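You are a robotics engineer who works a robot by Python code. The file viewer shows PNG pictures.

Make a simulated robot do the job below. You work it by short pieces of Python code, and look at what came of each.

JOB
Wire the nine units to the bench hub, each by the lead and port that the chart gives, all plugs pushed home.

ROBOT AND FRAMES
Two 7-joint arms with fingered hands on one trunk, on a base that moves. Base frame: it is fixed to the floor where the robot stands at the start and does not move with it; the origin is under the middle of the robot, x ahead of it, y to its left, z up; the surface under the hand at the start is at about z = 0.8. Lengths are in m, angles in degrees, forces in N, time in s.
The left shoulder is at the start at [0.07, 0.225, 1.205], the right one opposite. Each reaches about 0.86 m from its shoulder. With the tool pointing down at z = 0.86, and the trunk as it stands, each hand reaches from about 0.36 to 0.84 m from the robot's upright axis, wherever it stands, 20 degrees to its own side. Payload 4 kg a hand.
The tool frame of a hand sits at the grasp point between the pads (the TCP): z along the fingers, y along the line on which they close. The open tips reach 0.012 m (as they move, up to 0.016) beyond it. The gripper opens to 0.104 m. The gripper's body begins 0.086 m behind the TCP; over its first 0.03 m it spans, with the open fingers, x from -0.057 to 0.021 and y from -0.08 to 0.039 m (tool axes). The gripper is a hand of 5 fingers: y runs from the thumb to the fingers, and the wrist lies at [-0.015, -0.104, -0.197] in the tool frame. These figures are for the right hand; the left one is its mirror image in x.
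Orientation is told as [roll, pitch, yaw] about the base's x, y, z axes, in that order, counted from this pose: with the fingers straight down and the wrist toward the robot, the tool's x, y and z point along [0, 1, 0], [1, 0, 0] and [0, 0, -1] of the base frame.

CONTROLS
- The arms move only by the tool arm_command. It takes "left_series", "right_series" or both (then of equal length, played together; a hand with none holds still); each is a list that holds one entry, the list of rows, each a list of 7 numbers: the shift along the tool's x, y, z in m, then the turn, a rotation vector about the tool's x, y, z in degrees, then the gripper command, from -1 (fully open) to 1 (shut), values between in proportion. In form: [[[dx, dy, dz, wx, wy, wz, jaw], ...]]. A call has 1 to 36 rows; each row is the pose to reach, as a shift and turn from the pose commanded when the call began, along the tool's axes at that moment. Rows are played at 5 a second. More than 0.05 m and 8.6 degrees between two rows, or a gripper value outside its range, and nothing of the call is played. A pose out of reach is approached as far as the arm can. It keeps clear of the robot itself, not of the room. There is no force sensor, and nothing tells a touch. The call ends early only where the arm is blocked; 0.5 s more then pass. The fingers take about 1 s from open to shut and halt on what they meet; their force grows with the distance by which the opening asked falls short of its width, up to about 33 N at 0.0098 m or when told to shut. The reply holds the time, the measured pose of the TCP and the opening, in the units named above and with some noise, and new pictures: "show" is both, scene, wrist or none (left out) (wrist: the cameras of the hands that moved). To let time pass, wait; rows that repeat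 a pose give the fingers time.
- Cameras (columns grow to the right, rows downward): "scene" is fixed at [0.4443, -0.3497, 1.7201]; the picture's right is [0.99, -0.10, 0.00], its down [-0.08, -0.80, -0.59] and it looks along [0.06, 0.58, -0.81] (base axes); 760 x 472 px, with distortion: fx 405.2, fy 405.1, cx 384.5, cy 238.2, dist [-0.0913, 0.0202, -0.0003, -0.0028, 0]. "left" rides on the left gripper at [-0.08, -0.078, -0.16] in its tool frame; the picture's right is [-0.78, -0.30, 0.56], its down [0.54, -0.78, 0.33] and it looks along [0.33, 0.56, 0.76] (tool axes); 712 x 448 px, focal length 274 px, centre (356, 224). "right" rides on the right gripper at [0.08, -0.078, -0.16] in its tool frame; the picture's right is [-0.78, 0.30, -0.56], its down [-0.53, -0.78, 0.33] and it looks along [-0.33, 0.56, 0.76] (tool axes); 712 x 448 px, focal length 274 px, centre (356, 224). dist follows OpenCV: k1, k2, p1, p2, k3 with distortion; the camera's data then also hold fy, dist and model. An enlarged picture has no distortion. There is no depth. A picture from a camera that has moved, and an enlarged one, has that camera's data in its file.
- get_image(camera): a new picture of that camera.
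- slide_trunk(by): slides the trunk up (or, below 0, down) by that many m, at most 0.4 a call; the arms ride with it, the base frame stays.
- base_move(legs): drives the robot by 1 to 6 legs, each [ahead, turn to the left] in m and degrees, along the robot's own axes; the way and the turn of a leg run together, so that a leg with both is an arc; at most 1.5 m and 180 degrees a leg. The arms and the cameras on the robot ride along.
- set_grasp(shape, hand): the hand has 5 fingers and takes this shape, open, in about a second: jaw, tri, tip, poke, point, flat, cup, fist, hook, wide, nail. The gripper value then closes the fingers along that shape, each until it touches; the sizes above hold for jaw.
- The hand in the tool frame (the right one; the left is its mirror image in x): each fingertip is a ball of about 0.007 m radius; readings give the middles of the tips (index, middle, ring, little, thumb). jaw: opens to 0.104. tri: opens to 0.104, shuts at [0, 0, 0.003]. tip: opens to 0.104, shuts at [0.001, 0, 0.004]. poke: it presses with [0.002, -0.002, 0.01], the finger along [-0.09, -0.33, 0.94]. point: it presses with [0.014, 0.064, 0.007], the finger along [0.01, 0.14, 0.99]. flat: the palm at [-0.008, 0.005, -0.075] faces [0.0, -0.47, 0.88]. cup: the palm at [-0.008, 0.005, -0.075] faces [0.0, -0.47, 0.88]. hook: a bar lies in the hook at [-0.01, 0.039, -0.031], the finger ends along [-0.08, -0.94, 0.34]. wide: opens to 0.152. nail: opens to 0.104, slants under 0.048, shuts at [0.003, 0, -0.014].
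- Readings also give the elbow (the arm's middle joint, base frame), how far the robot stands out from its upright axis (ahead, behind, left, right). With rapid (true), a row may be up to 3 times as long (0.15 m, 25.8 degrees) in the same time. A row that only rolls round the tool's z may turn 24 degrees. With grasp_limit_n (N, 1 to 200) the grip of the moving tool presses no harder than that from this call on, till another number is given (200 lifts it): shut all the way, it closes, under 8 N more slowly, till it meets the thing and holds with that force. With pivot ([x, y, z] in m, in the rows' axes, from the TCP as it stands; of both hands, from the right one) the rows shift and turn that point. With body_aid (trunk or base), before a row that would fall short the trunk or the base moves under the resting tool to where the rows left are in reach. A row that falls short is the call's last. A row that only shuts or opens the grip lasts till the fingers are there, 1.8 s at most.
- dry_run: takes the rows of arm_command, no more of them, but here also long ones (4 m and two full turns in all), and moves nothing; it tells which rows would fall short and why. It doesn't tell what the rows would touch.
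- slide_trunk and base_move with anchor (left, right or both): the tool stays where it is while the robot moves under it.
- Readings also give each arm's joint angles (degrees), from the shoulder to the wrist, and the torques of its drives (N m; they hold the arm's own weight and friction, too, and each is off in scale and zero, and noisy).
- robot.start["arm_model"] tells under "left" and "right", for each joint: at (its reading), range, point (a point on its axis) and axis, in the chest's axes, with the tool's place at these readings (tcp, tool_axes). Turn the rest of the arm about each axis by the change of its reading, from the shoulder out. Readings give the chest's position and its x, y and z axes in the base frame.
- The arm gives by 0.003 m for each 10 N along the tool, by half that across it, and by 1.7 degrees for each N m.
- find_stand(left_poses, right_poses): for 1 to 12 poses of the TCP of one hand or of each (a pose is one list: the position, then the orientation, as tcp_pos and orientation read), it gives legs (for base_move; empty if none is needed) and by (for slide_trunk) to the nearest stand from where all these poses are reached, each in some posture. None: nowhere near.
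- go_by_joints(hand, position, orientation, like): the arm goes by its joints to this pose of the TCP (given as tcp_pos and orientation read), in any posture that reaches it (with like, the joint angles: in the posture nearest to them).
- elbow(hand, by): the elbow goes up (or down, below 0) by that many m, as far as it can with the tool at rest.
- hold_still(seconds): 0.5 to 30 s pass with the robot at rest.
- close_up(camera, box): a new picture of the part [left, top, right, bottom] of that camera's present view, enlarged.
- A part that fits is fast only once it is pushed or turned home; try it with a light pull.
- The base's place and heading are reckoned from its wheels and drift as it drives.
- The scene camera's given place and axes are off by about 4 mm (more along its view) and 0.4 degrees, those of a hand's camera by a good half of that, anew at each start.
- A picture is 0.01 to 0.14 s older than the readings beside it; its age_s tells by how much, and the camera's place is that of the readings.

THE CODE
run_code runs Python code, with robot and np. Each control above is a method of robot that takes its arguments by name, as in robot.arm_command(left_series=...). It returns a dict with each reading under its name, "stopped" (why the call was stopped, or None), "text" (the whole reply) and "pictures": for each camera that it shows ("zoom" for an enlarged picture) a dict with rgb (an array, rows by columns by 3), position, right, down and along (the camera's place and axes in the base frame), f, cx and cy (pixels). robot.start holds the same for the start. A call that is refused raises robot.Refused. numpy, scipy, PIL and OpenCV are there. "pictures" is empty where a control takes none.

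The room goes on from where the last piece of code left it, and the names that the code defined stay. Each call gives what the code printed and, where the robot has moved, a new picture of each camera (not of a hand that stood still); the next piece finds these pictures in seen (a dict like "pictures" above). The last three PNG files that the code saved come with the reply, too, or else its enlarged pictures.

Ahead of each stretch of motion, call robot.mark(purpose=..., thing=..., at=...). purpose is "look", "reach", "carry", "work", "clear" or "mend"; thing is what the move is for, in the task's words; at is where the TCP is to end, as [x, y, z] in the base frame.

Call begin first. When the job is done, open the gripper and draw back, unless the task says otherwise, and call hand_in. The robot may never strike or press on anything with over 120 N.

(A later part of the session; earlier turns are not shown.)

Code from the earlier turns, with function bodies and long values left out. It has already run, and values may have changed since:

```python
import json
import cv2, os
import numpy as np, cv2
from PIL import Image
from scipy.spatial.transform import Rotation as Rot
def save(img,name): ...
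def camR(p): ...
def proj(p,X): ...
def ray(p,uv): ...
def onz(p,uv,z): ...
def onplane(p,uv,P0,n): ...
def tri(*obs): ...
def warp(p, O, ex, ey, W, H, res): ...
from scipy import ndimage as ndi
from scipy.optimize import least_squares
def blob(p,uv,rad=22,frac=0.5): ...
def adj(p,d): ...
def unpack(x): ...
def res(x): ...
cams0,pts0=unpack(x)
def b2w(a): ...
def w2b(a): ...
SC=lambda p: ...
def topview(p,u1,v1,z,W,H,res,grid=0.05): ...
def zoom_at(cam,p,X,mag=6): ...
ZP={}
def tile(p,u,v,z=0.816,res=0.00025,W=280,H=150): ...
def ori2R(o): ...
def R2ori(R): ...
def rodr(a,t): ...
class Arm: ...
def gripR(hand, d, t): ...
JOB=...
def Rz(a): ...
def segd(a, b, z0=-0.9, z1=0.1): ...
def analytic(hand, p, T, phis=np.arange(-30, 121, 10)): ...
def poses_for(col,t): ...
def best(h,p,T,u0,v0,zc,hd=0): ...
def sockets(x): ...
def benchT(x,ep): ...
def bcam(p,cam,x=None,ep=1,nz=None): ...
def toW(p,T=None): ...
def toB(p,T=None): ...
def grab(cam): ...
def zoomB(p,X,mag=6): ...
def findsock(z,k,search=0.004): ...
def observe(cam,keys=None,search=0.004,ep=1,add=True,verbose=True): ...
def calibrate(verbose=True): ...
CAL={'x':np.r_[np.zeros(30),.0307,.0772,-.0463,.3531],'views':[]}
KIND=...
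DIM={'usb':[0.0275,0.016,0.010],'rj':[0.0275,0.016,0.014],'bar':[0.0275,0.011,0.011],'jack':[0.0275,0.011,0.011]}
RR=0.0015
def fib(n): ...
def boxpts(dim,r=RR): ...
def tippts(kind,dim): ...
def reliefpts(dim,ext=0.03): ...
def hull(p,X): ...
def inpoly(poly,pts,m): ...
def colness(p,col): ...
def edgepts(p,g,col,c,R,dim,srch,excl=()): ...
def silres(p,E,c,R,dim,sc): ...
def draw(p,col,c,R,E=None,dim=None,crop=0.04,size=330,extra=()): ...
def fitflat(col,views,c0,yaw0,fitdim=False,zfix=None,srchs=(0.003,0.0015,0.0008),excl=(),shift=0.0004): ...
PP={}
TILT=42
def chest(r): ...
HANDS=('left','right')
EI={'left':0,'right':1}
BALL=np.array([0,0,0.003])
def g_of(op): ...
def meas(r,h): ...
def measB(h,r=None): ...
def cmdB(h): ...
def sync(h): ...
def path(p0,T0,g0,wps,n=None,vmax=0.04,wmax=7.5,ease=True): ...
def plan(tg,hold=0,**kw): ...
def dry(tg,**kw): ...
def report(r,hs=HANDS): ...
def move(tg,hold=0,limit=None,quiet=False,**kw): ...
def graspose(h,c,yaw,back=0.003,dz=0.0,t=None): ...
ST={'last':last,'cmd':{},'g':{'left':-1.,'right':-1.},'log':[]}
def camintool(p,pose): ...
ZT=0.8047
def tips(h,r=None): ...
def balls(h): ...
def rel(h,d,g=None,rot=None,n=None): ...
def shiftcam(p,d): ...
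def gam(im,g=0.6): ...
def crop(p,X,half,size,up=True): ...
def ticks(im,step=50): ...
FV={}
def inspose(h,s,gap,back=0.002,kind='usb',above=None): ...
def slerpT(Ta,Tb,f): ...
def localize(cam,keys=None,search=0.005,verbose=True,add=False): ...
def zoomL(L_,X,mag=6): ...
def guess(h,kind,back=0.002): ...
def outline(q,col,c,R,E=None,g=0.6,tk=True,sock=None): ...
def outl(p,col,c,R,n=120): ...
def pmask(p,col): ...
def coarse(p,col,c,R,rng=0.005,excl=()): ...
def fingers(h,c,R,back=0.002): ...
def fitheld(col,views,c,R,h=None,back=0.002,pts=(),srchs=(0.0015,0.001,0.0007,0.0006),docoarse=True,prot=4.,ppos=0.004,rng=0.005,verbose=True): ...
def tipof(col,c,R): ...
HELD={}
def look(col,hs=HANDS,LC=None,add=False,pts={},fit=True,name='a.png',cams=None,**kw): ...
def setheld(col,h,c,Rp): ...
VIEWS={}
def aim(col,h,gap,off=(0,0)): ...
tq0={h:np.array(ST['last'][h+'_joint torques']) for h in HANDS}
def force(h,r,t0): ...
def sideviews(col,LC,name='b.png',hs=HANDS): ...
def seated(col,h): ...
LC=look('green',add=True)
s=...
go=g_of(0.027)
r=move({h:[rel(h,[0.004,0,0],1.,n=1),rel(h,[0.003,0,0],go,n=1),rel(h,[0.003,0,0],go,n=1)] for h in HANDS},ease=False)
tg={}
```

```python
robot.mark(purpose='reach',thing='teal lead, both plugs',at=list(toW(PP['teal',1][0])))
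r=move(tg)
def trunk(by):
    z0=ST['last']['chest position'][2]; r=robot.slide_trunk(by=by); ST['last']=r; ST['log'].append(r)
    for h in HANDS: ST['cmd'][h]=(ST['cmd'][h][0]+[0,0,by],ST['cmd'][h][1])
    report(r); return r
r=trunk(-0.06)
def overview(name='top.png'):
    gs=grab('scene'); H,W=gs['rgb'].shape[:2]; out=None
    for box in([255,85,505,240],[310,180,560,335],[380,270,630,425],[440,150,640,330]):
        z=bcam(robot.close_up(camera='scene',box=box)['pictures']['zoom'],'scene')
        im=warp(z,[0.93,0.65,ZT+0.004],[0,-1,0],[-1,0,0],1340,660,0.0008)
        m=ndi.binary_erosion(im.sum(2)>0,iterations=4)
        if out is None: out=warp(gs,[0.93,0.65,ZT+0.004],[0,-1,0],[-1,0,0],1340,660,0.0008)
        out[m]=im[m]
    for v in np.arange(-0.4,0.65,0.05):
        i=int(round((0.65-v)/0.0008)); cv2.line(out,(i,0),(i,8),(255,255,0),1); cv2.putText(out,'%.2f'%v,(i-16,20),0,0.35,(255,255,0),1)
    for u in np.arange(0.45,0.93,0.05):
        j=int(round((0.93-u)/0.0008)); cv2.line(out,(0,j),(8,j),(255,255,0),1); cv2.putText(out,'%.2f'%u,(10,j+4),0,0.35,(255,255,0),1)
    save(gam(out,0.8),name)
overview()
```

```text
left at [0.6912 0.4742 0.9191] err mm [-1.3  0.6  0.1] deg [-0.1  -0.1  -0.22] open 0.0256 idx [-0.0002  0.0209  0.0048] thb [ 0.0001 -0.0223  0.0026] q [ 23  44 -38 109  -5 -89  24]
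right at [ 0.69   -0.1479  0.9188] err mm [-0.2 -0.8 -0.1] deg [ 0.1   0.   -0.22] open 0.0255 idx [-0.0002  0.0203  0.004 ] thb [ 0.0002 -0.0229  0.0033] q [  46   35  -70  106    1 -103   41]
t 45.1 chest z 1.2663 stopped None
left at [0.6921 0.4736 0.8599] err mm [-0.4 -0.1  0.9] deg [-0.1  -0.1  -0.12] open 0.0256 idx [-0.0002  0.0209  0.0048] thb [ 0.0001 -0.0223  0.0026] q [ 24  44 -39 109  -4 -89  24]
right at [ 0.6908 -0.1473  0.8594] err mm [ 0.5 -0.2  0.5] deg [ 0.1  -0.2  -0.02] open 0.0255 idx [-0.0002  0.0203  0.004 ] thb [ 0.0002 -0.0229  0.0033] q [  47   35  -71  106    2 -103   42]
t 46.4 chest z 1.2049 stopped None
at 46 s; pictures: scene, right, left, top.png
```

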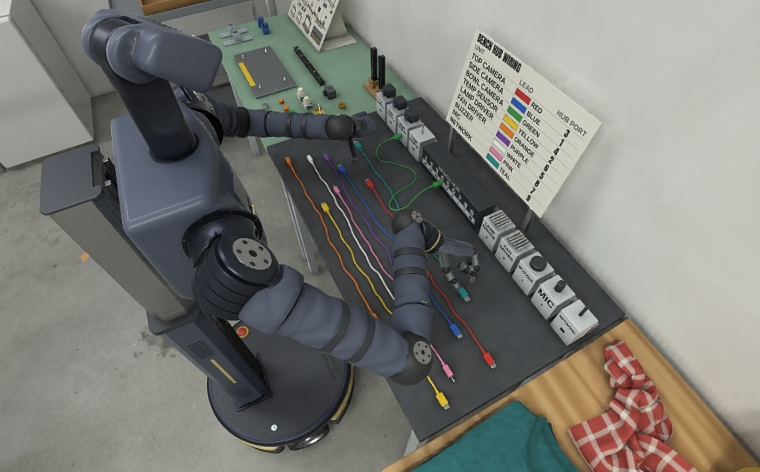

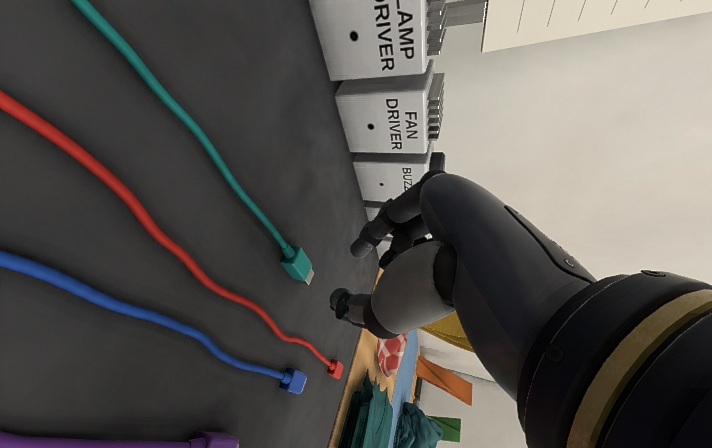

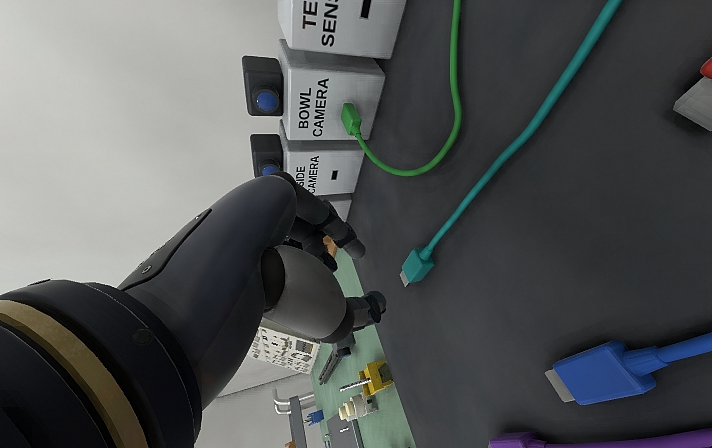

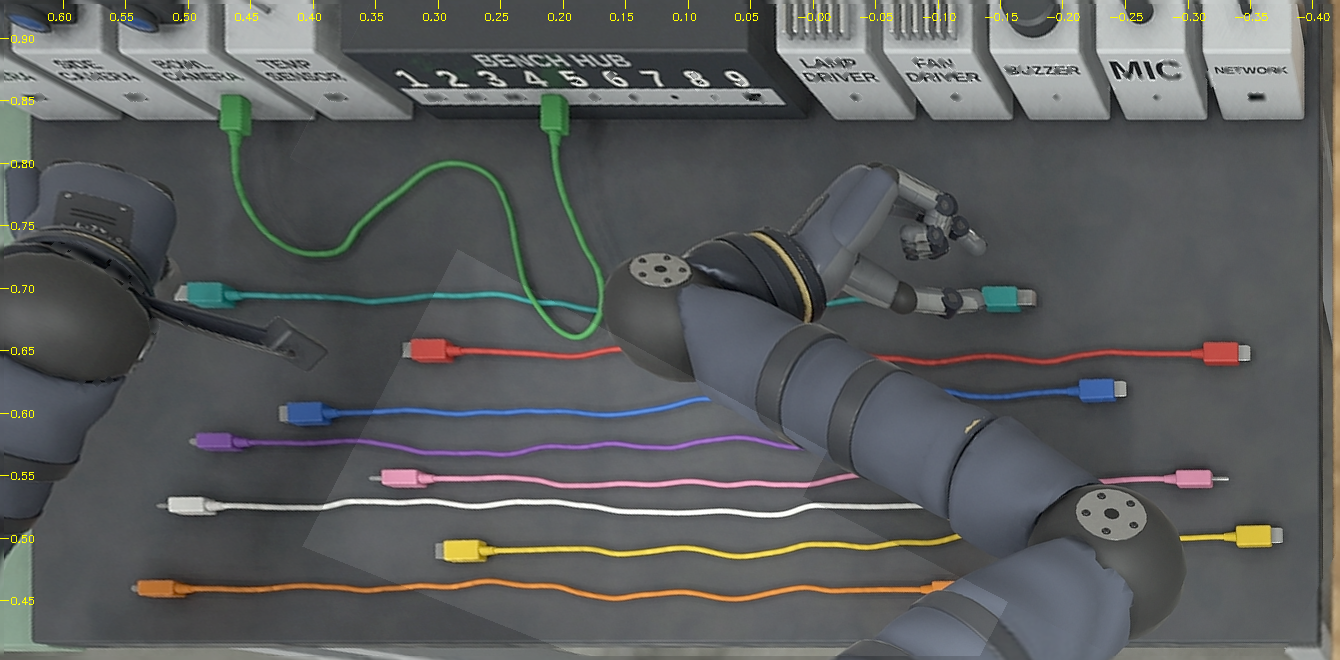

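```python
open('lib7.py','w').write('''
def rebase(col,e):
    """plug place from the first scene picture under the present calibration"""
    z=bcam(ZP[col,'LR'[e],'s'],'scene'); old=adj(ZP[col,'LR'[e],'s'],cams0['s']); c,yaw=PP0[col,e]; zc=ZT+DIM[KIND[col]][2]/2
    return onz(z,proj(old,b2w(c)),zc),yaw
def measure_flat(col,LC,hs=HANDS,scene=True,name='a.png',init=None):
    ims=[]; out={}
    for h in hs:
        e=EI[h]; c0,yaw=(init or {}).get(h) or rebase(col,e); V_=[zoomL(LC[h],c0,6)]
        if scene is True or (scene and h in scene): V_.append(bcam(ZP[col,'LR'[e],'s'],'scene'))
        x,im,n=fitflat(col,V_,c0,yaw,zfix=c0[2],srchs=(0.002,0.0012,0.0008,0.0007),shift=0.0006)
        c=x[:3]+x[7:10]; out[h]=(c,np.degrees(x[3])); PP[col,e]=(x[:3].copy(),np.degrees(x[3]))
        print(h,col,'own view',c.round(4),'yaw',np.degrees(x[3]).round(1),'vs scene',((c-c0)*1e3).round(1),n)
        q=crop(V_[0],c,0.03,(600,400)); ims.append(outline(q,col,c,Rz(np.degrees(x[3])),tk=False))
    save(np.hstack(ims),name); return out
''')
exec(open('lib7.py').read())
PP0=dict(PP)
# first estimates (old frame) for the leads still lying; teal from the early fit
PP0['teal',0]=(np.array([0.6946,0.4765,0.8104]),89.8); PP0['teal',1]=(np.array([0.6916,-0.1493,0.8104]),-90.1)
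LC={h:localize(h,add=True) for h in HANDS}
FL=measure_flat('teal',LC)
FC={}
for h in HANDS:
    p,T=measB(h); b=p+T@BALL; FC[h]=crop(zoomL(LC[h],b,5),b,0.035,(700,450))
save(np.hstack([ticks(gam(FC[h]['rgb'])) for h in HANDS]),'b.png')
```

```text
left side(3.9,-0.5) 
   corr mm [ 0.  -1.3 -0.2] deg [0.26 0.   0.02] rms 0.23
right lamp(0.8,-0.3) fan(0.9,-0.3) buz(0.8,-0.4) 
   corr mm [0.3 0.3 0.5] deg [-0.04  0.04  0.  ] rms 0.17
left teal own view [0.6945 0.4803 0.8098] yaw 89.5 vs scene [ 1.6  1.4 -1.1] [137, 52]
right teal own view [ 0.6907 -0.1524  0.8097] yaw -90.5 vs scene [ 1.   0.2 -1.1] [137, 58]
at 46 s; pictures: a.png, b.png
```

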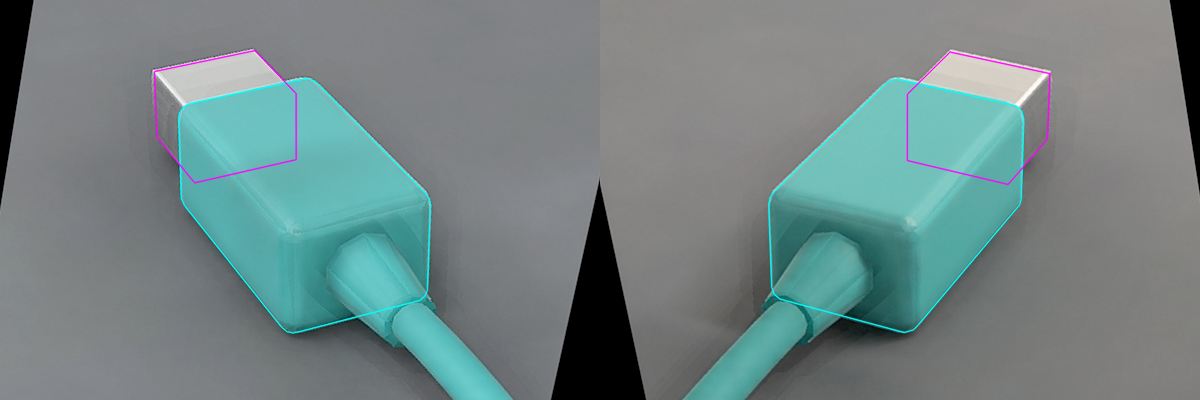

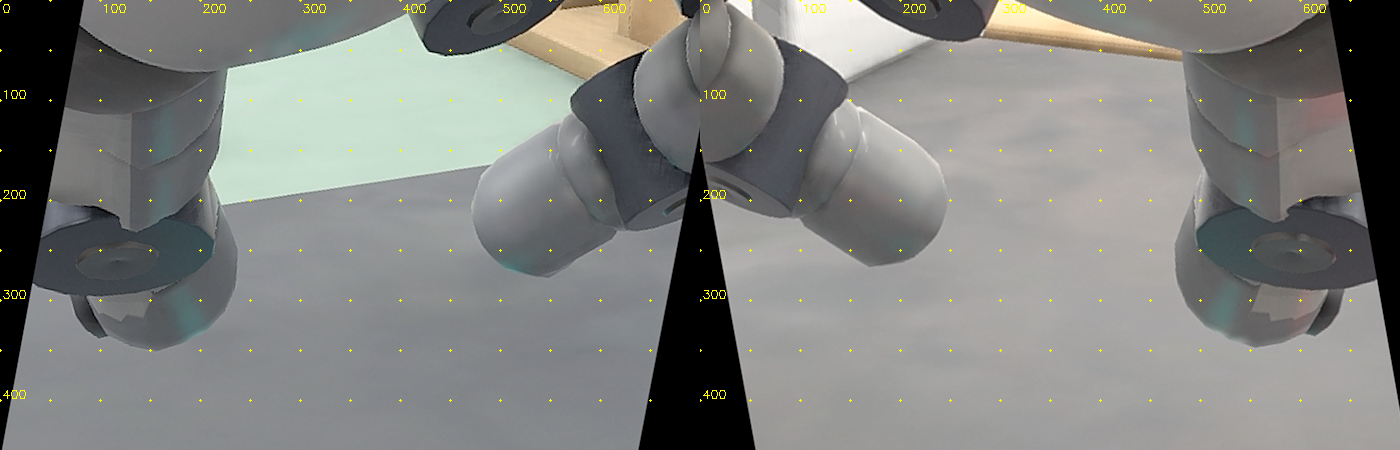

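```python
Xi,_=tri((FV['right','right'],(177,220)),(FV['right','scene'],(645,95))); Xt,_=tri((FV['right','right'],(680,304)),(FV['right','scene'],(260,415)))
di,dt=[np.linalg.norm(X-FV['right','right']['position']) for X in(Xi,Xt)]; print(di,dt)
PINCH={}
for h,a,b in(('left',(538,210),(159,272)),('right',(180,200),(553,269))):
    o,d1=ray(FC[h],a); _,d2=ray(FC[h],b); I,Tm=o+d1*di,o+d2*dt; p,T=measB(h)
    print(h,'idx',((I-p)@T*1e3).round(1),'thumb',((Tm-p)@T*1e3).round(1),'height diff',((I-Tm)[2]*1e3).round(1))
    m=(I+Tm)/2+T[:,1]*0.0004; cam=LC[h][0]; PINCH[h]=camR(cam)@(m-cam['position']); print('   pinch in cam',PINCH[h])
def pinch(h,LC): cam=LC[h][0]; return cam['position']+PINCH[h]@camR(cam)
def grasp_target(h,LC,c,yaw,back=0.0035,above=0.0068):
    d=np.array([np.cos(np.radians(yaw)),np.sin(np.radians(yaw)),0]); T=gripR(h,d,TILT); p0,T0=cmdB(h); off=(pinch(h,LC)-p0)@T0
    return c-back*d+[0,0,above-DIM_now[2]/2]-T@off,T
DIM_now=DIM['rj']
for h in HANDS:
    p,T=grasp_target(h,LC,*FL[h]); print(h,p,'nominal',graspose(h,*PP['teal',EI[h]])[0])
```

```text
0.209358174519941 0.19323950894927683
left idx [-0.3 22.6  5.8] thumb [ -0.2 -19.6   6.2] height diff 0.3
   pinch in cam [0.0066 0.036  0.1972]
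right idx [ 0.5 19.4  2.8] thumb [  0.8 -21.7   3.5] height diff 1.0
   pinch in cam [-0.0042  0.0346  0.1975]
left [0.6929 0.4732 0.8141] nominal [0.694  0.4749 0.8139]
right [ 0.691  -0.1471  0.8127] nominal [ 0.6905 -0.1472  0.8139]
at 46 s; pictures: none, as the robot has not moved
```

```python
def synced(tg,vmax=0.04,wmax=7.5):
    ds=[]
    for h,wps in tg.items():
        pts=[cmdB(h)]+[w[:2] for w in wps]
        ds.append([max(np.linalg.norm(b[0]-a[0])/vmax,np.degrees(Rot.from_matrix(b[1]@a[1].T).magnitude())/wmax,w[3] if len(w)>3 else 0)+0.01 for a,b,w in zip(pts[:-1],pts[1:],wps)])
    d=np.max(ds,0); return {h:[(*w[:3],dd) for w,dd in zip(wps,d)] for h,wps in tg.items()}
def pickcheck(col,name='a.png',hs=HANDS):
    ims=[]
    for h in hs:
        L_=localize(h,verbose=False,search=0.006); c=pinch(h,{h:L_}); ims.append(gam(crop(zoomL(L_,c,5),c,0.03,(600,400))['rgb']))
    save(np.hstack(ims),name)
tg={}
for h in HANDS:
    p,T=grasp_target(h,LC,*FL[h],above=0.0073); tg[h]=[(p+[0,0,0.014],T,g_of(0.024)),(p,T,g_of(0.023),2.5)]
r=move(synced(tg,0.02),vmax=0.02,hold=1)
r=move({h:[rel(h,[0,0,0],1.)] for h in HANDS},hold=1,limit=25)
pickcheck('teal')
```

```text
left at [0.6922 0.4727 0.8163] err mm [-0.7 -0.5  1.7] deg [-0.    0.   -0.03] open 0.0223 idx [-0.0003  0.0193  0.0042] thb [-0.0006 -0.0199  0.0023] q [ 21  42 -41 104  -8 -84  27]
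right at [ 0.6926 -0.1456  0.8153] err mm [1.6 1.5 2.1] deg [ 0.1  -0.2   0.14] open 0.0222 idx [-0.0002  0.0184  0.0039] thb [-0.0008 -0.0201  0.0033] q [ 43  33 -72 100  -2 -98  44]
t 47.7 chest z 1.205 stopped None
left at [0.6927 0.4729 0.8167] err mm [-0.2 -0.3  2.1] deg [-0.01 -0.2   0.07] open 0.0097 idx [-0.0015  0.0123  0.0036] thb [ 0.0007 -0.0135  0.0027] q [ 21  42 -41 104  -8 -84  27]
right at [ 0.692  -0.1451  0.8177] err mm [1.1 1.9 4.5] deg [-0.01 -0.4   0.14] open 0.0071 idx [0.0007 0.0124 0.0047] thb [ 0.0003 -0.0123  0.0037] q [ 43  33 -72 100  -2 -98  45]
t 48.6 chest z 1.205 stopped None
at 49 s; pictures: scene, right, left, a.png
```

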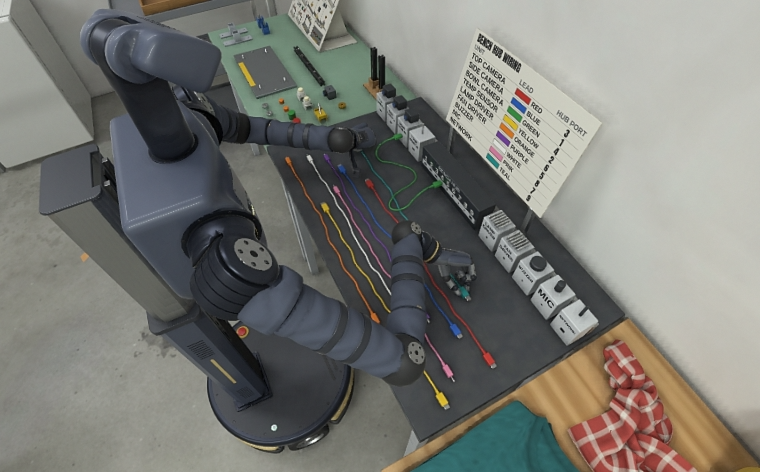

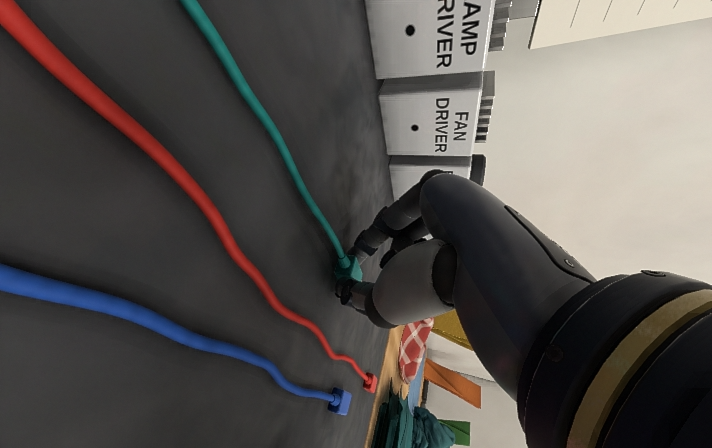

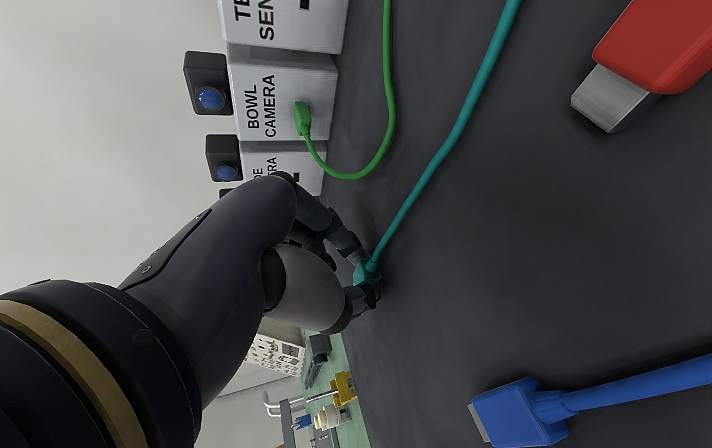

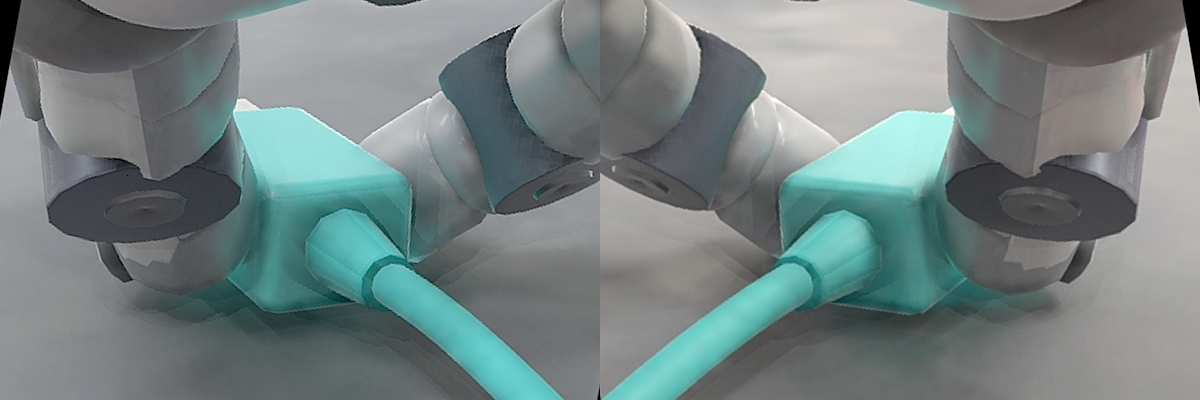

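```python
Ts={h:(cmdB(h)[1],gripR(h,[1,0,0],TILT)) for h in HANDS}
def Tf(h,f): return slerpT(*Ts[h],f)
fin={h:inspose(h,JOB['teal'][EI[h]],0.012,back=0.0035,kind='rj') for h in HANDS}
tg={'left':[([0.690,0.470,0.835],Tf('left',0),None,1.5),([0.635,0.455,0.905],Tf('left',0.05),None),([0.67,0.30,0.925],Tf('left',0.3),None),([0.745,0.13,0.895],Tf('left',0.72),None),(*fin['left'],None)],
    'right':[([0.688,-0.144,0.835],Tf('right',0),None,1.5),([0.635,-0.15,0.905],Tf('right',0.08),None),([0.69,-0.275,0.925],Tf('right',0.3),None),([0.75,-0.35,0.89],Tf('right',0.72),None),(*fin['right'],None)]}
tg={h:[(np.array(w[0]),*w[1:]) for w in v] for h,v in tg.items()}
tg=synced(tg,0.032,6.5)
d=dry(tg,vmax=0.032,wmax=6.5)
```

```text
21 rows; every row is in reach
left fingertips at the last pose, as now bent (base frame): [[0.735, 0.316, 0.832], [0.702, 0.319, 0.878], [0.708, 0.324, 0.895], [0.711, 0.327, 0.907], [0.726, 0.338, 0.833]]
right fingertips at the last pose, as now bent (base frame): [[0.87, -0.026, 0.831], [0.848, -0.051, 0.878], [0.855, -0.052, 0.896], [0.86, -0.051, 0.907], [0.879, -0.048, 0.833]]
at 49 s; pictures: scene
```

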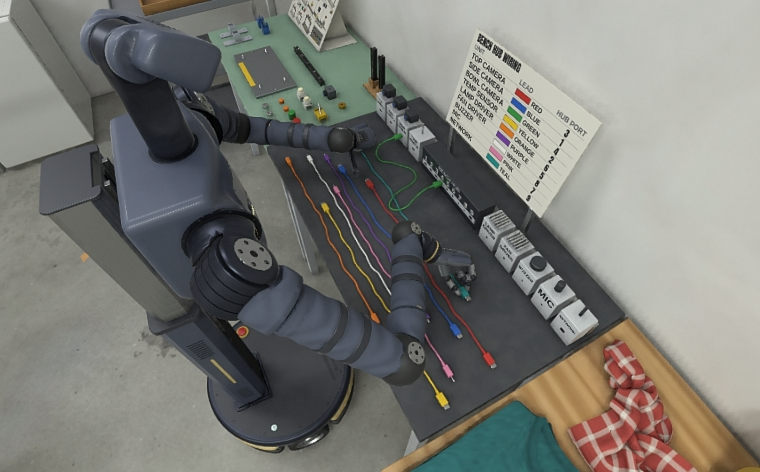

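```python
d=dry({h:v+[(v[-1][0]+[0.04,0,-0.003],v[-1][1],None,2)] for h,v in tg.items()},vmax=0.04,wmax=7.5)
robot.mark(purpose='carry',thing='teal lead to hub port 9 and NETWORK',at=list(toW(fin['right'][0])))
r=move({h:v[:2] for h,v in tg.items()},vmax=0.025,wmax=6.5)
save(robot.close_up(camera='scene',box=[330,120,490,250])['pictures']['zoom']['rgb'],'a.png')
```

```text
22 rows; every row is in reach
left fingertips at the last pose, as now bent (base frame): [[0.772, 0.33, 0.829], [0.739, 0.334, 0.875], [0.745, 0.339, 0.892], [0.748, 0.341, 0.904], [0.763, 0.353, 0.83]]
right fingertips at the last pose, as now bent (base frame): [[0.907, -0.011, 0.828], [0.885, -0.036, 0.875], [0.893, -0.037, 0.893], [0.897, -0.036, 0.904], [0.916, -0.034, 0.83]]
left at [0.6346 0.4568 0.9041] err mm [-0.4  1.8 -0.9] deg [0.31 0.18 0.15] open 0.0094 idx [-0.001   0.0112  0.0042] thb [-0.0007 -0.0144  0.0032] q [ 19  50 -37 126  -1 -97  23]
right at [ 0.6339 -0.1495  0.9037] err mm [-1.1  0.5 -1.3] deg [-0.06 -0.41 -0.2 ] open 0.0066 idx [0.0037 0.0106 0.0051] thb [-0.0026 -0.0136  0.0038] q [  45   43  -70  124    3 -108   39]
t 50.5 chest z 1.2053 stopped None
at 51 s; pictures: scene, right, left, a.png
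```

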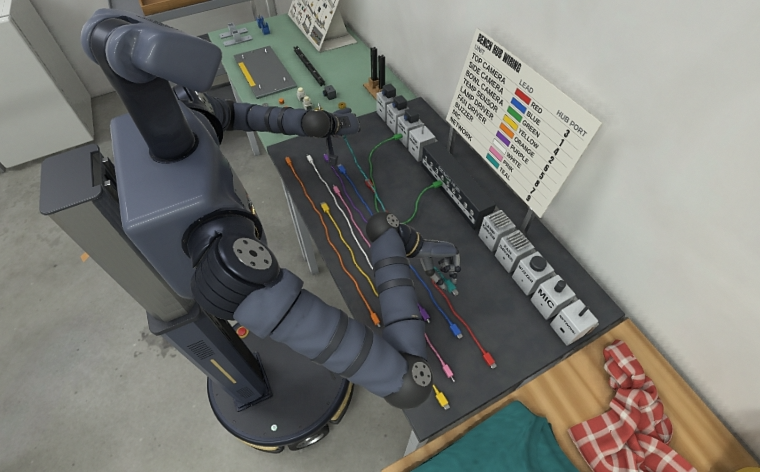

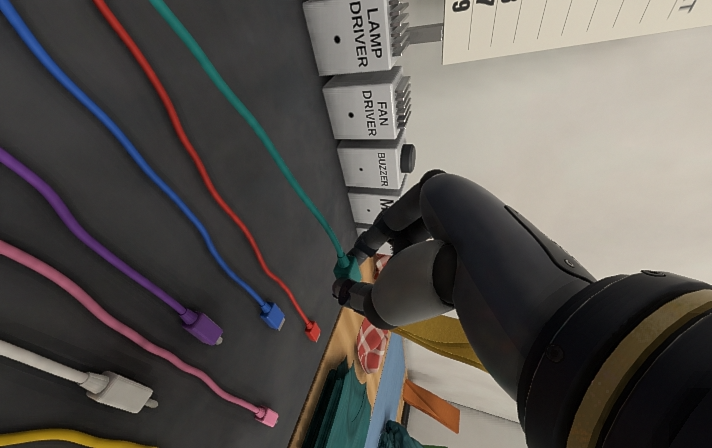

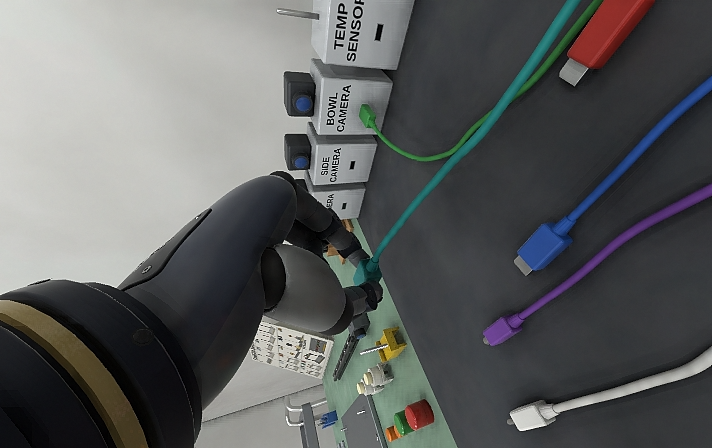

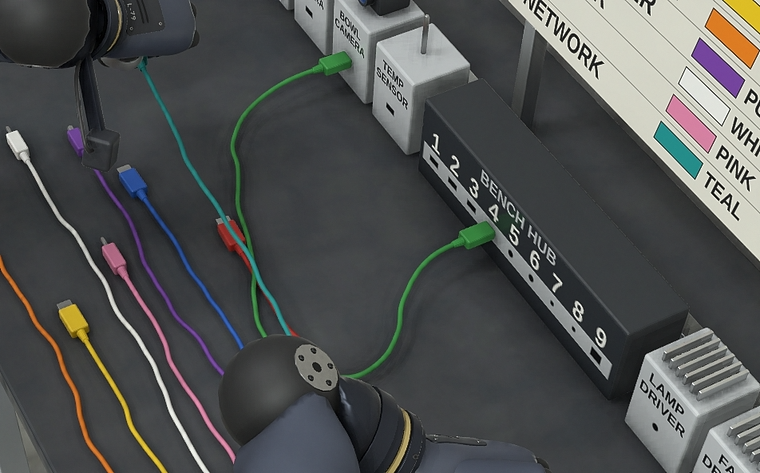

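```python
gl,gs=grab('left'),grab('scene')
z=bcam(robot.close_up(camera='left',box=[440,0,660,140])['pictures']['zoom'],'left')
zs_=bcam(robot.close_up(camera='scene',box=[350,165,440,235])['pictures']['zoom'],'scene')
save(gam(z['rgb'],0.7),'a.png'); save(gam(zs_['rgb'],0.7),'b.png')
ims=[warp(q,[0.85,0.5,ZT+0.0022],[0,-1,0],[-1,0,0],800,560,0.0005) for q in(gl,gs)]
save(gam(np.hstack(ims),0.7),'c.png')
```

```text
at 52 s; pictures: a.png, b.png, c.png
```

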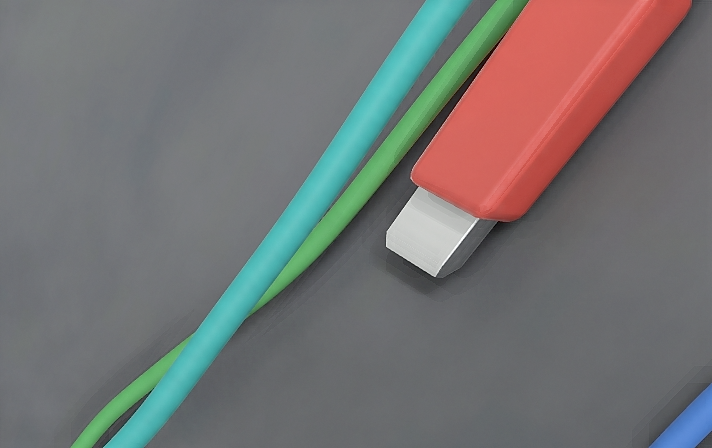

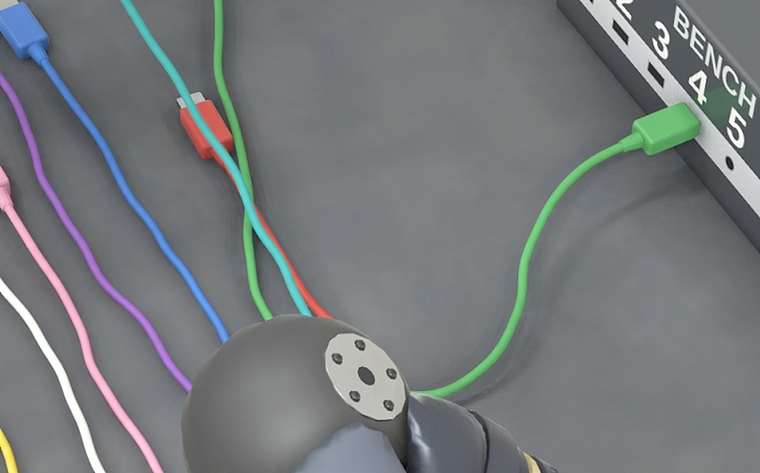

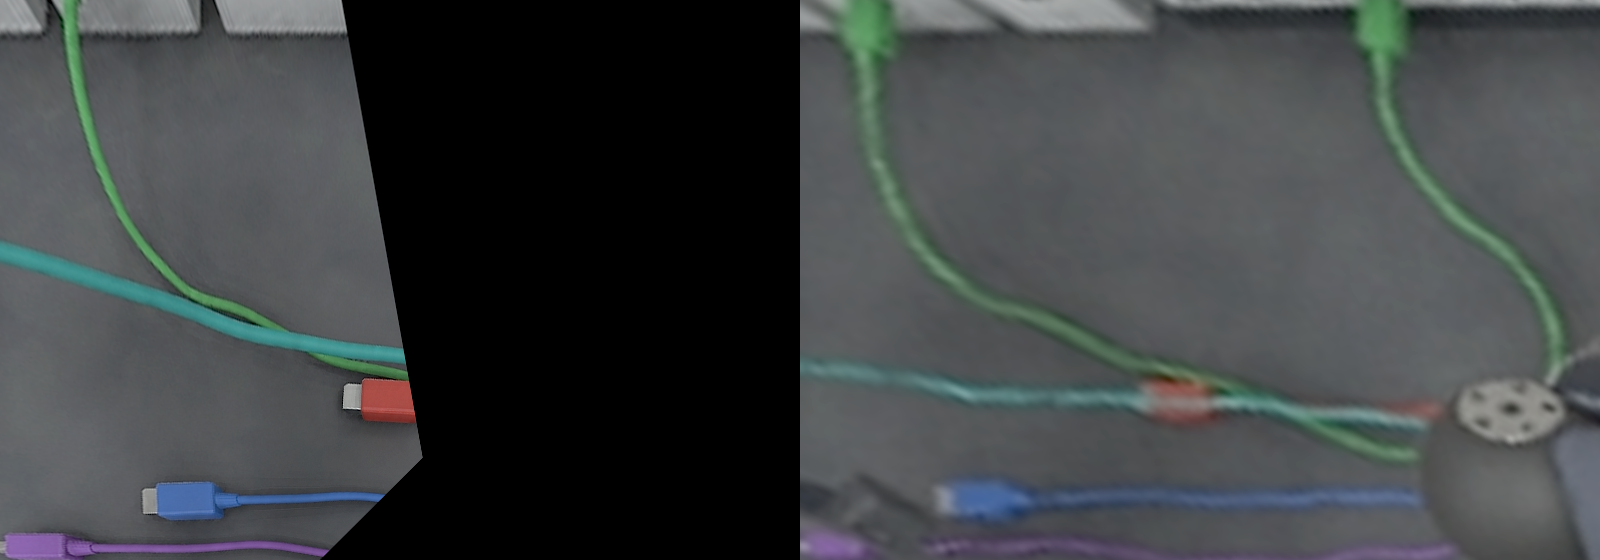

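```python
r=move({h:v[2:] for h,v in tg.items()},vmax=0.032,wmax=6.5,hold=2)
for h in HANDS: HELD['teal',h]=(lambda c,R,p,T:((c-p)@T,T.T@R))(*guess(h,'rj',0.0035),*cmdB(h))
LC=look('teal',add=True)
```

```text
left at [0.7914 0.0308 0.8393] err mm [-1.   0.4  0.1] deg [0.1  0.   0.08] open 0.0089 idx [-0.002   0.011   0.0041] thb [-0.0004 -0.0136  0.0034] q [ 52  14 -71  77  40 -37 -40]
right at [ 0.7929 -0.3608  0.8402] err mm [ 0.5 -0.7  1. ] deg [-0.    0.1  -0.12] open 0.0073 idx [0.0008 0.0114 0.0051] thb [ 0.0015 -0.014   0.0034] q [  51   55  -58   47  132  -58 -142]
t 55.9 chest z 1.2032 stopped None
left h6(0.1,-0.5) h7(-0.0,-0.5) h8(-0.1,-0.5) fan(-0.0,-0.4) buz(0.1,-0.4) mic(0.3,-0.4) 
   corr mm [-0.2  0.3 -0.1] deg [ 0.04 -0.04  0.03] rms 0.14
right h7(0.3,-0.5) h8(0.2,-0.4) h9(0.1,-0.5) lamp(-0.4,-0.5) fan(-0.6,-0.5) buz(-0.9,-0.5) 
   corr mm [ 0.7 -1.   0.3] deg [-0.08  0.01 -0.01] rms 0.28
   edges [47, 78] inl 124 med 0.62
left h9 tip-socket mm [-11.6   0.3  -1.8] roll,pitch,yaw [ 6.8  0.3 -2.3] | vs nominal [ 1.9  1.3 -1.7]
   edges [49, 87] inl 113 med 0.74
right net tip-socket mm [-11.8  -1.7  -1.3] roll,pitch,yaw [-3.  -0.3  0. ] | vs nominal [ 1.7 -1.7 -1.4]
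at 56 s; pictures: scene, right, left, a.png
```

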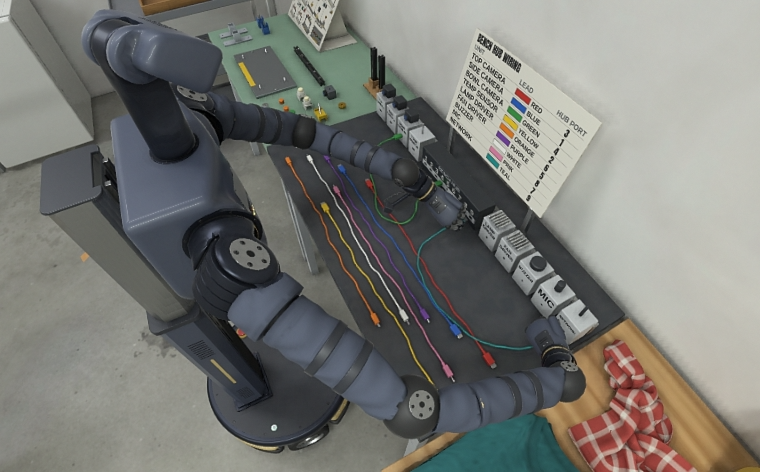

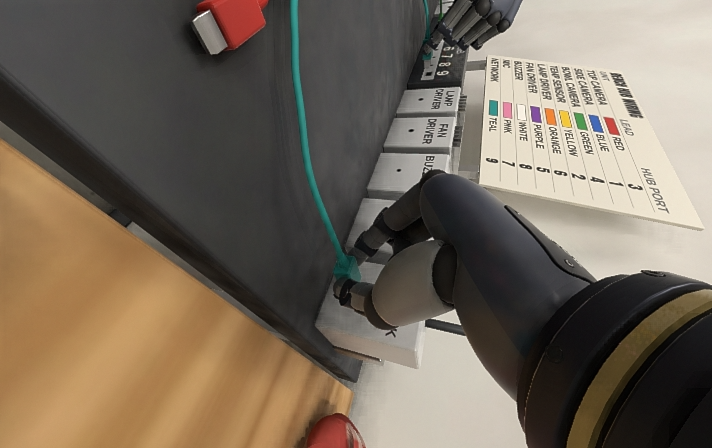

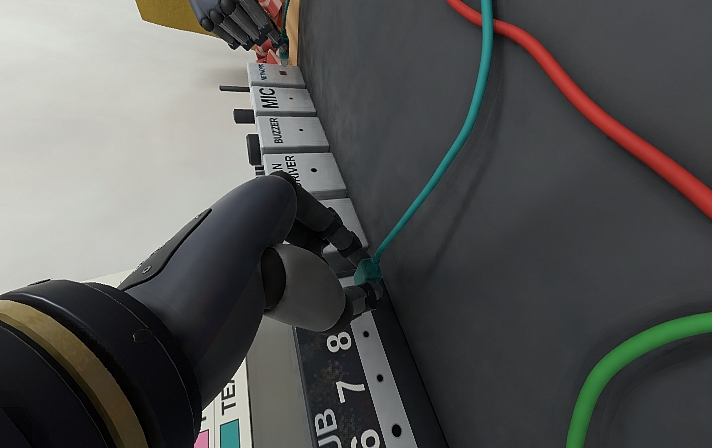

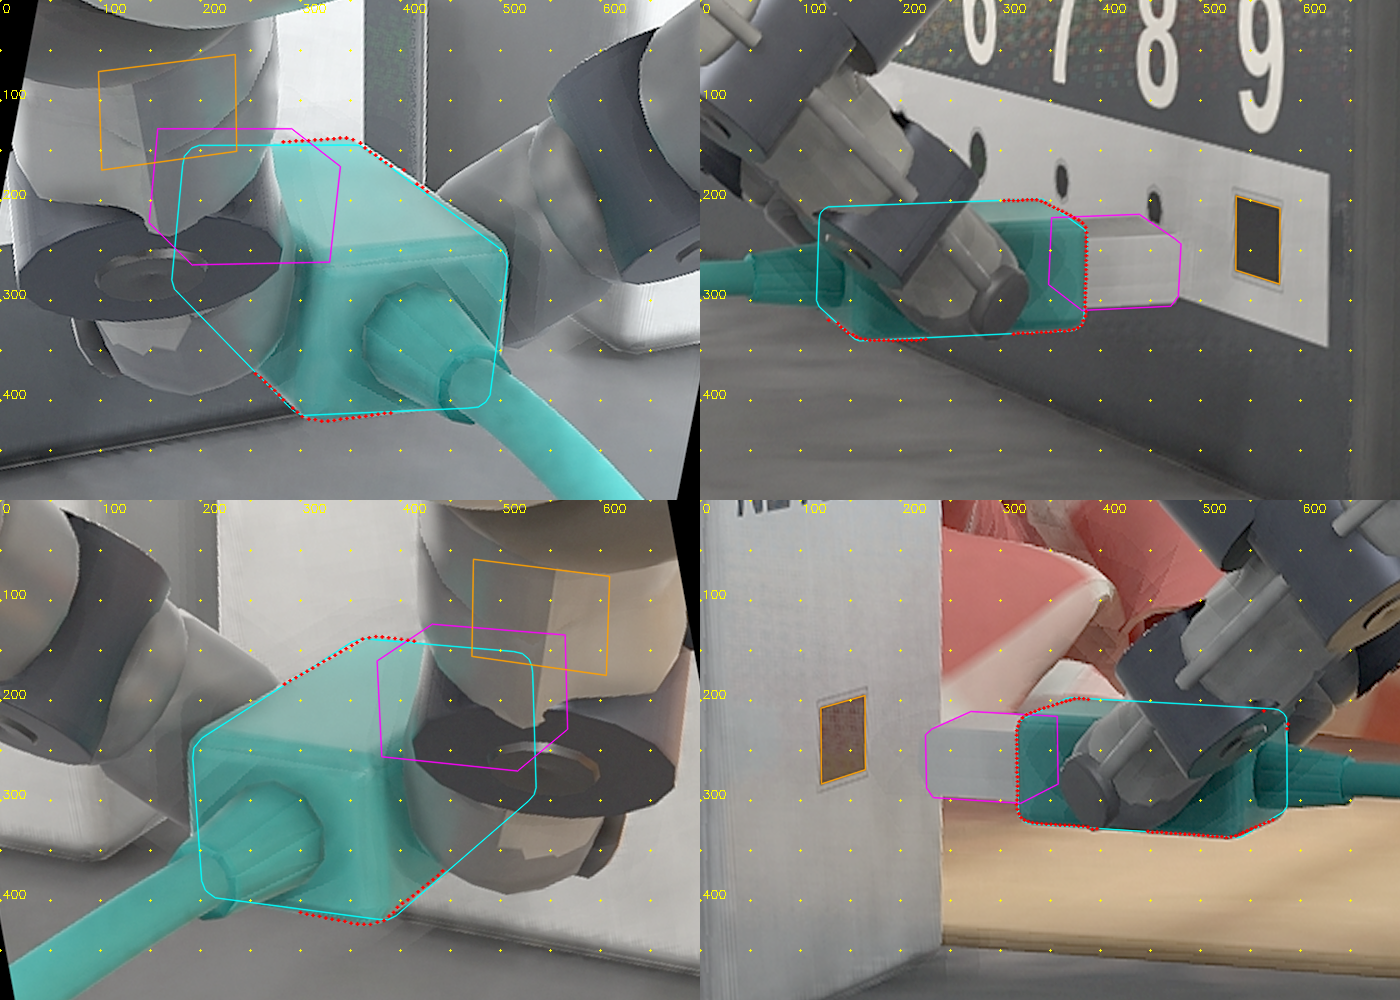

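```python
s=open('lib6.py').read()
s=s.replace("def fitheld(","""def rearedge(p,col,c,R):
    dim=DIM[KIND[col]]; g=cv2.GaussianBlur(p['rgb'].astype(np.float32).mean(2),(0,0),1.5); ys=np.linspace(-dim[1]/2+0.0025,dim[1]/2-0.0025,25)
    P=proj(p,c+np.c_[0*ys-dim[0]/2+0.0004,ys,0*ys+dim[2]/2-0.0004]@R.T); sc=p['f']/((c-p['position'])@camR(p)[2]); d=np.arange(-0.0016*sc,0.0009*sc,0.25)
    tg=(P[-1]-P[0])/np.linalg.norm(P[-1]-P[0]); nm=np.array([-tg[1],tg[0]]); nm*=np.sign(nm[1]); best=None; s_=(P-P.mean(0))@tg
    for a in np.radians(np.arange(-9,9.01,0.25)):
        Q=P[:,None]+(d[None,:]+s_[:,None]*np.tan(a))[...,None]*nm; pr=ndi.map_coordinates(g,[Q[...,1],Q[...,0]],order=1); gr=np.diff(pr,axis=1)
        v=(np.median(gr,0)**2).sum()
        if best is None or v>best[0]: best=(v,a)
    t=tg*np.cos(best[1])+nm*np.sin(best[1]); return np.array([-t[1],t[0]])
def fitheld(""")
s=s.replace("        def res(x):\n            c,R=pose(x); r=[silres","        nre=rearedge(views[0],col,c,R)\n        def res(x):\n            c,R=pose(x); r=[silres")
s=s.replace("            return np.r_[np.concatenate(r),(c-c00)","            Pe=proj(views[0],c+np.array([[-dim[0]/2,y,dim[2]/2] for y in(-.005,.005)])@R.T); te=Pe[1]-Pe[0]; r.append(np.full(4,nre@te/np.linalg.norm(te)/np.radians(1.4)))\n            return np.r_[np.concatenate(r),(c-c00)")
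s=s.replace("    return c,R,[E for E,_ in Es]","    FIT['cost']=np.log1p(sol.fun[:-6]**2).mean()\n    return c,R,[E for E,_ in Es]").replace("HELD={}","").replace("VIEWS={}","")
open('lib6.py','w').write(s); FIT={}; exec(s)
for H_ in(0.0123,0.0127,0.0130,0.0133,0.0136):
    DIM['rj'][2]=H_; o=''
    for h in HANDS:
        c,Rp=guess(h,'rj',0.0035); c,Rp,Es=fitheld('teal',VIEWS[h],c,Rp,h,verbose=False); o+=' %s cost %.2f rpy %s'%(h,FIT['cost'],Rot.from_matrix(Rp).as_euler('xyz',degrees=True).round(1))
    print(H_,o)
```

```text
0.0123  left cost 0.44 rpy [ 6.4  0.  -2. ] right cost 0.68 rpy [-2.8 -0.5  0.2]
0.0127  left cost 0.22 rpy [ 4.   1.  -0.4] right cost 0.74 rpy [-0.8  0.  -0.1]
0.013  left cost 0.63 rpy [ 3.6  1.5 -0.6] right cost 0.70 rpy [0.4 0.4 1.8]
0.0133  left cost 0.81 rpy [ 3.5  2.7 -3.2] right cost 0.89 rpy [1.7 0.3 4.4]
0.0136  left cost 1.01 rpy [-0.7  3.4 -2.1] right cost 0.70 rpy [0.  0.3 0.9]
at 56 s; pictures: none, as the robot has not moved
```

```python
import glob
fs=sorted(glob.glob('pics/*_zoom.json'),key=lambda f:int(os.path.basename(f).split('_')[0]))
print(len(fs),open(fs[-1]).read()[:500])
def loadpic(f):
    d=json.load(open(f)); d=d.get('camera',d) if isinstance(d.get('camera',None),dict) else d
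    p={k:(np.array(v) if isinstance(v,list) else v) for k,v in d.items()}; p['rgb']=np.array(Image.open(f[:-5]+'.png').convert('RGB')); return p
cand={}
for f in fs:
    d=json.load(open(f)); p={k:(np.array(v) if isinstance(v,list) else v) for k,v in d.items()}
    if np.allclose(p['position'],[0.4443,-0.3497,1.7201]): continue
    for key in(('teal',0),('teal',1),('green',0),('green',1)):
        X=toW(PP[key][0]); uv=proj(p,X)
        if abs(uv[0]-356)<25 and abs(uv[1]-224)<25: cand.setdefault(key,[]).append((f,round(float(np.linalg.norm(X-p['position'])),3)))
print(cand)
```

```text
448 {"position": [0.5447, 0.3364, 0.901], "right": [-0.3027, 0.2019, -0.9315], "down": [0.2902, 0.9504, 0.1117], "along": [0.9079, -0.2364, -0.3462], "f": 1634.4, "cx": 792.1, "cy": 1230.5, "age_s": 0.11}
{('green', 0): [('pics/021_zoom.json', 0.692), ('pics/140_zoom.json', 0.568), ('pics/258_zoom.json', 0.301), ('pics/320_zoom.json', 0.203), ('pics/327_zoom.json', 0.203)], ('green', 1): [('pics/023_zoom.json', 0.646), ('pics/024_zoom.json', 0.544), ('pics/259_zoom.json', 0.291)], ('teal', 0): [('pics/026_zoom.json', 0.633), ('pics/132_zoom.json', 0.54), ('pics/138_zoom.json', 0.54), ('pics/141_zoom.json', 0.54), ('pics/260_zoom.json', 0.243), ('pics/537_zoom.json', 0.221), ('pics/547_zoom.json', 0.204)], ('teal', 1): [('pics/028_zoom.json', 0.673), ('pics/029_zoom.json', 0.539), ('pics/261_zoom.json', 0.343), ('pics/538_zoom.json', 0.221)]}
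at 56 s; pictures: none, as the robot has not moved
```

```python
def dimfit(col,items,rr):
    global RR; RR=rr; boxpts.__defaults__=(rr,)
    data=[]
    for p,key in items:
        c0,yaw=PP[key]; q=crop(p,c0,0.026,(600,480)); x,_,n=fitflat(col,[q],c0,yaw,zfix=c0[2],srchs=(0.003,0.0015,0.0008),shift=0.001)
        c=x[:3]+x[7:10]; E,sc=edgepts(q,colness(q,col),col,c,Rz(np.degrees(x[3])),DIM[KIND[col]],0.0008); data.append((q,E,sc,c,x[3],c0))
    def res(y):
        r=[]
        for i,(q,E,sc,c,yaw,c0) in enumerate(data):
            a=y[3+4*i:7+4*i]; r+=[silres(q,E,c+a[:3],Rz(np.degrees(yaw+a[3])),y[:3],sc)/0.0001,(c+a[:3]-c0)/0.0003,[(yaw+a[3]-np.radians(PP[items[i][1]][1]))/0.003]]
        return np.concatenate(r)
    sol=least_squares(res,np.r_[DIM[KIND[col]],np.zeros(4*len(data))],x_scale=1e-3,loss='soft_l1'); print(col,'r',rr,(sol.x[:3]*1e3).round(2),'med',np.median(np.abs(sol.fun)).round(2),'cost',round(sol.cost))
DIM['rj'][2]=0.0125
lp=lambda n,cam:bcam(loadpic('pics/%03d_zoom.json'%n),cam)
for rr in(0.001,0.0013,0.0016,0.002):
    dimfit('teal',[(lp(260,'left'),('teal',0)),(lp(261,'right'),('teal',1)),(lp(537,'left'),('teal',0)),(lp(538,'right'),('teal',1)),(lp(141,'left'),('teal',0))],rr)
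    dimfit('green',[(lp(258,'left'),('green',0)),(lp(259,'right'),('green',1)),(lp(140,'left'),('green',0))],rr)
```

```text
teal r 0.001 [27.69 15.41 11.85] med 0.42 cost 345
green r 0.001 [27.52 15.74  8.95] med 0.78 cost 214
teal r 0.0013 [27.66 15.6  12.41] med 0.41 cost 176
green r 0.0013 [27.63 15.91  9.17] med 0.72 cost 261
teal r 0.0016 [27.83 15.75 12.53] med 0.4 cost 170
green r 0.0016 [27.86 16.1   9.32] med 0.69 cost 180
teal r 0.002 [28.05 15.97 12.69] med 0.36 cost 153
green r 0.002 [28.13 16.32  9.57] med 0.67 cost 145
at 56 s; pictures: none, as the robot has not moved
```

```python
s=open('lib3.py').read()
s=s.replace("RR=0.0015","RR=0.0019").replace("def edgepts(p,g,col,c,R,dim,srch,excl=()):","def edgepts(p,g,col,c,R,dim,srch,excl=(),allow=None):")
s=s.replace("    for E in excl: ok&=~inpoly(hull(p,E),pts,0)","    al=inpoly(hull(p,allow),pts,0) if allow is not None else np.zeros(len(pts),bool)\n    for E in excl: ok&=(~inpoly(hull(p,E),pts,0))|al")
s=s.replace("a[min(j+20,len(a)-1)]>0.35*ref","a[min(j+20,len(a)-1)]>(0.6 if al[i] else 0.4)*ref").replace("if gr[j]<0.25*ref","if gr[j]<0.18*ref")
s=s.replace("def reliefpts(dim,ext=0.03)","def reliefpts(dim,ext=0.022)")
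s=s.replace("DIM={'usb':[0.0275,0.016,0.010],'rj':[0.0275,0.016,0.014],'bar':[0.0275,0.011,0.011],'jack':[0.0275,0.011,0.011]}","DIM={'usb':[0.028,0.0161,0.00955],'rj':[0.028,0.016,0.0127],'bar':[0.028,0.012,0.012],'jack':[0.028,0.012,0.012]}")
s=s.replace("TIP={'usb':[0.009,0.012,0.0045],'rj':[0.012,0.0117,0.008]","TIP={'usb':[0.0093,0.012,0.0045],'rj':[0.012,0.0117,0.008]")
open('lib3.py','w').write(s); exec(s)
s=open('lib6.py').read()
s=s.replace("Es.append(edgepts(p,g,col,c,R,dim,s,near) if s","far=-np.sign((p['position']-c)@R[:,1]); allow=np.vstack([c+R@np.array([-dim[0]/2+0.001,far*(dim[1]/2-0.001),z_])+SPH*0.0022 for z_ in(-dim[2]/2,dim[2]/2-0.001)]) if p is views[0] else None\n            Es.append(edgepts(p,g,col,c,R,dim,s,near,allow) if s")
open('lib6.py','w').write(s); exec(s)
for h in HANDS: HELD['teal',h]=(lambda c,R,p,T:((c-p)@T,T.T@R))(*guess(h,'rj',0.0035),*cmdB(h))
LC=look('teal',LC=LC)
```

```text
edges [69, 79] inl 151 med 0.39
left h9 tip-socket mm [-11.6   1.1  -1.9] roll,pitch,yaw [ 4.3  0.4 -0.6] | vs nominal [ 1.8  1.3 -1.9]
   edges [68, 98] inl 150 med 0.47
right net tip-socket mm [-11.9  -1.7  -1.3] roll,pitch,yaw [-1.1 -0.2 -0.7] | vs nominal [ 1.5 -1.3 -1.6]
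at 56 s; pictures: a.png
```

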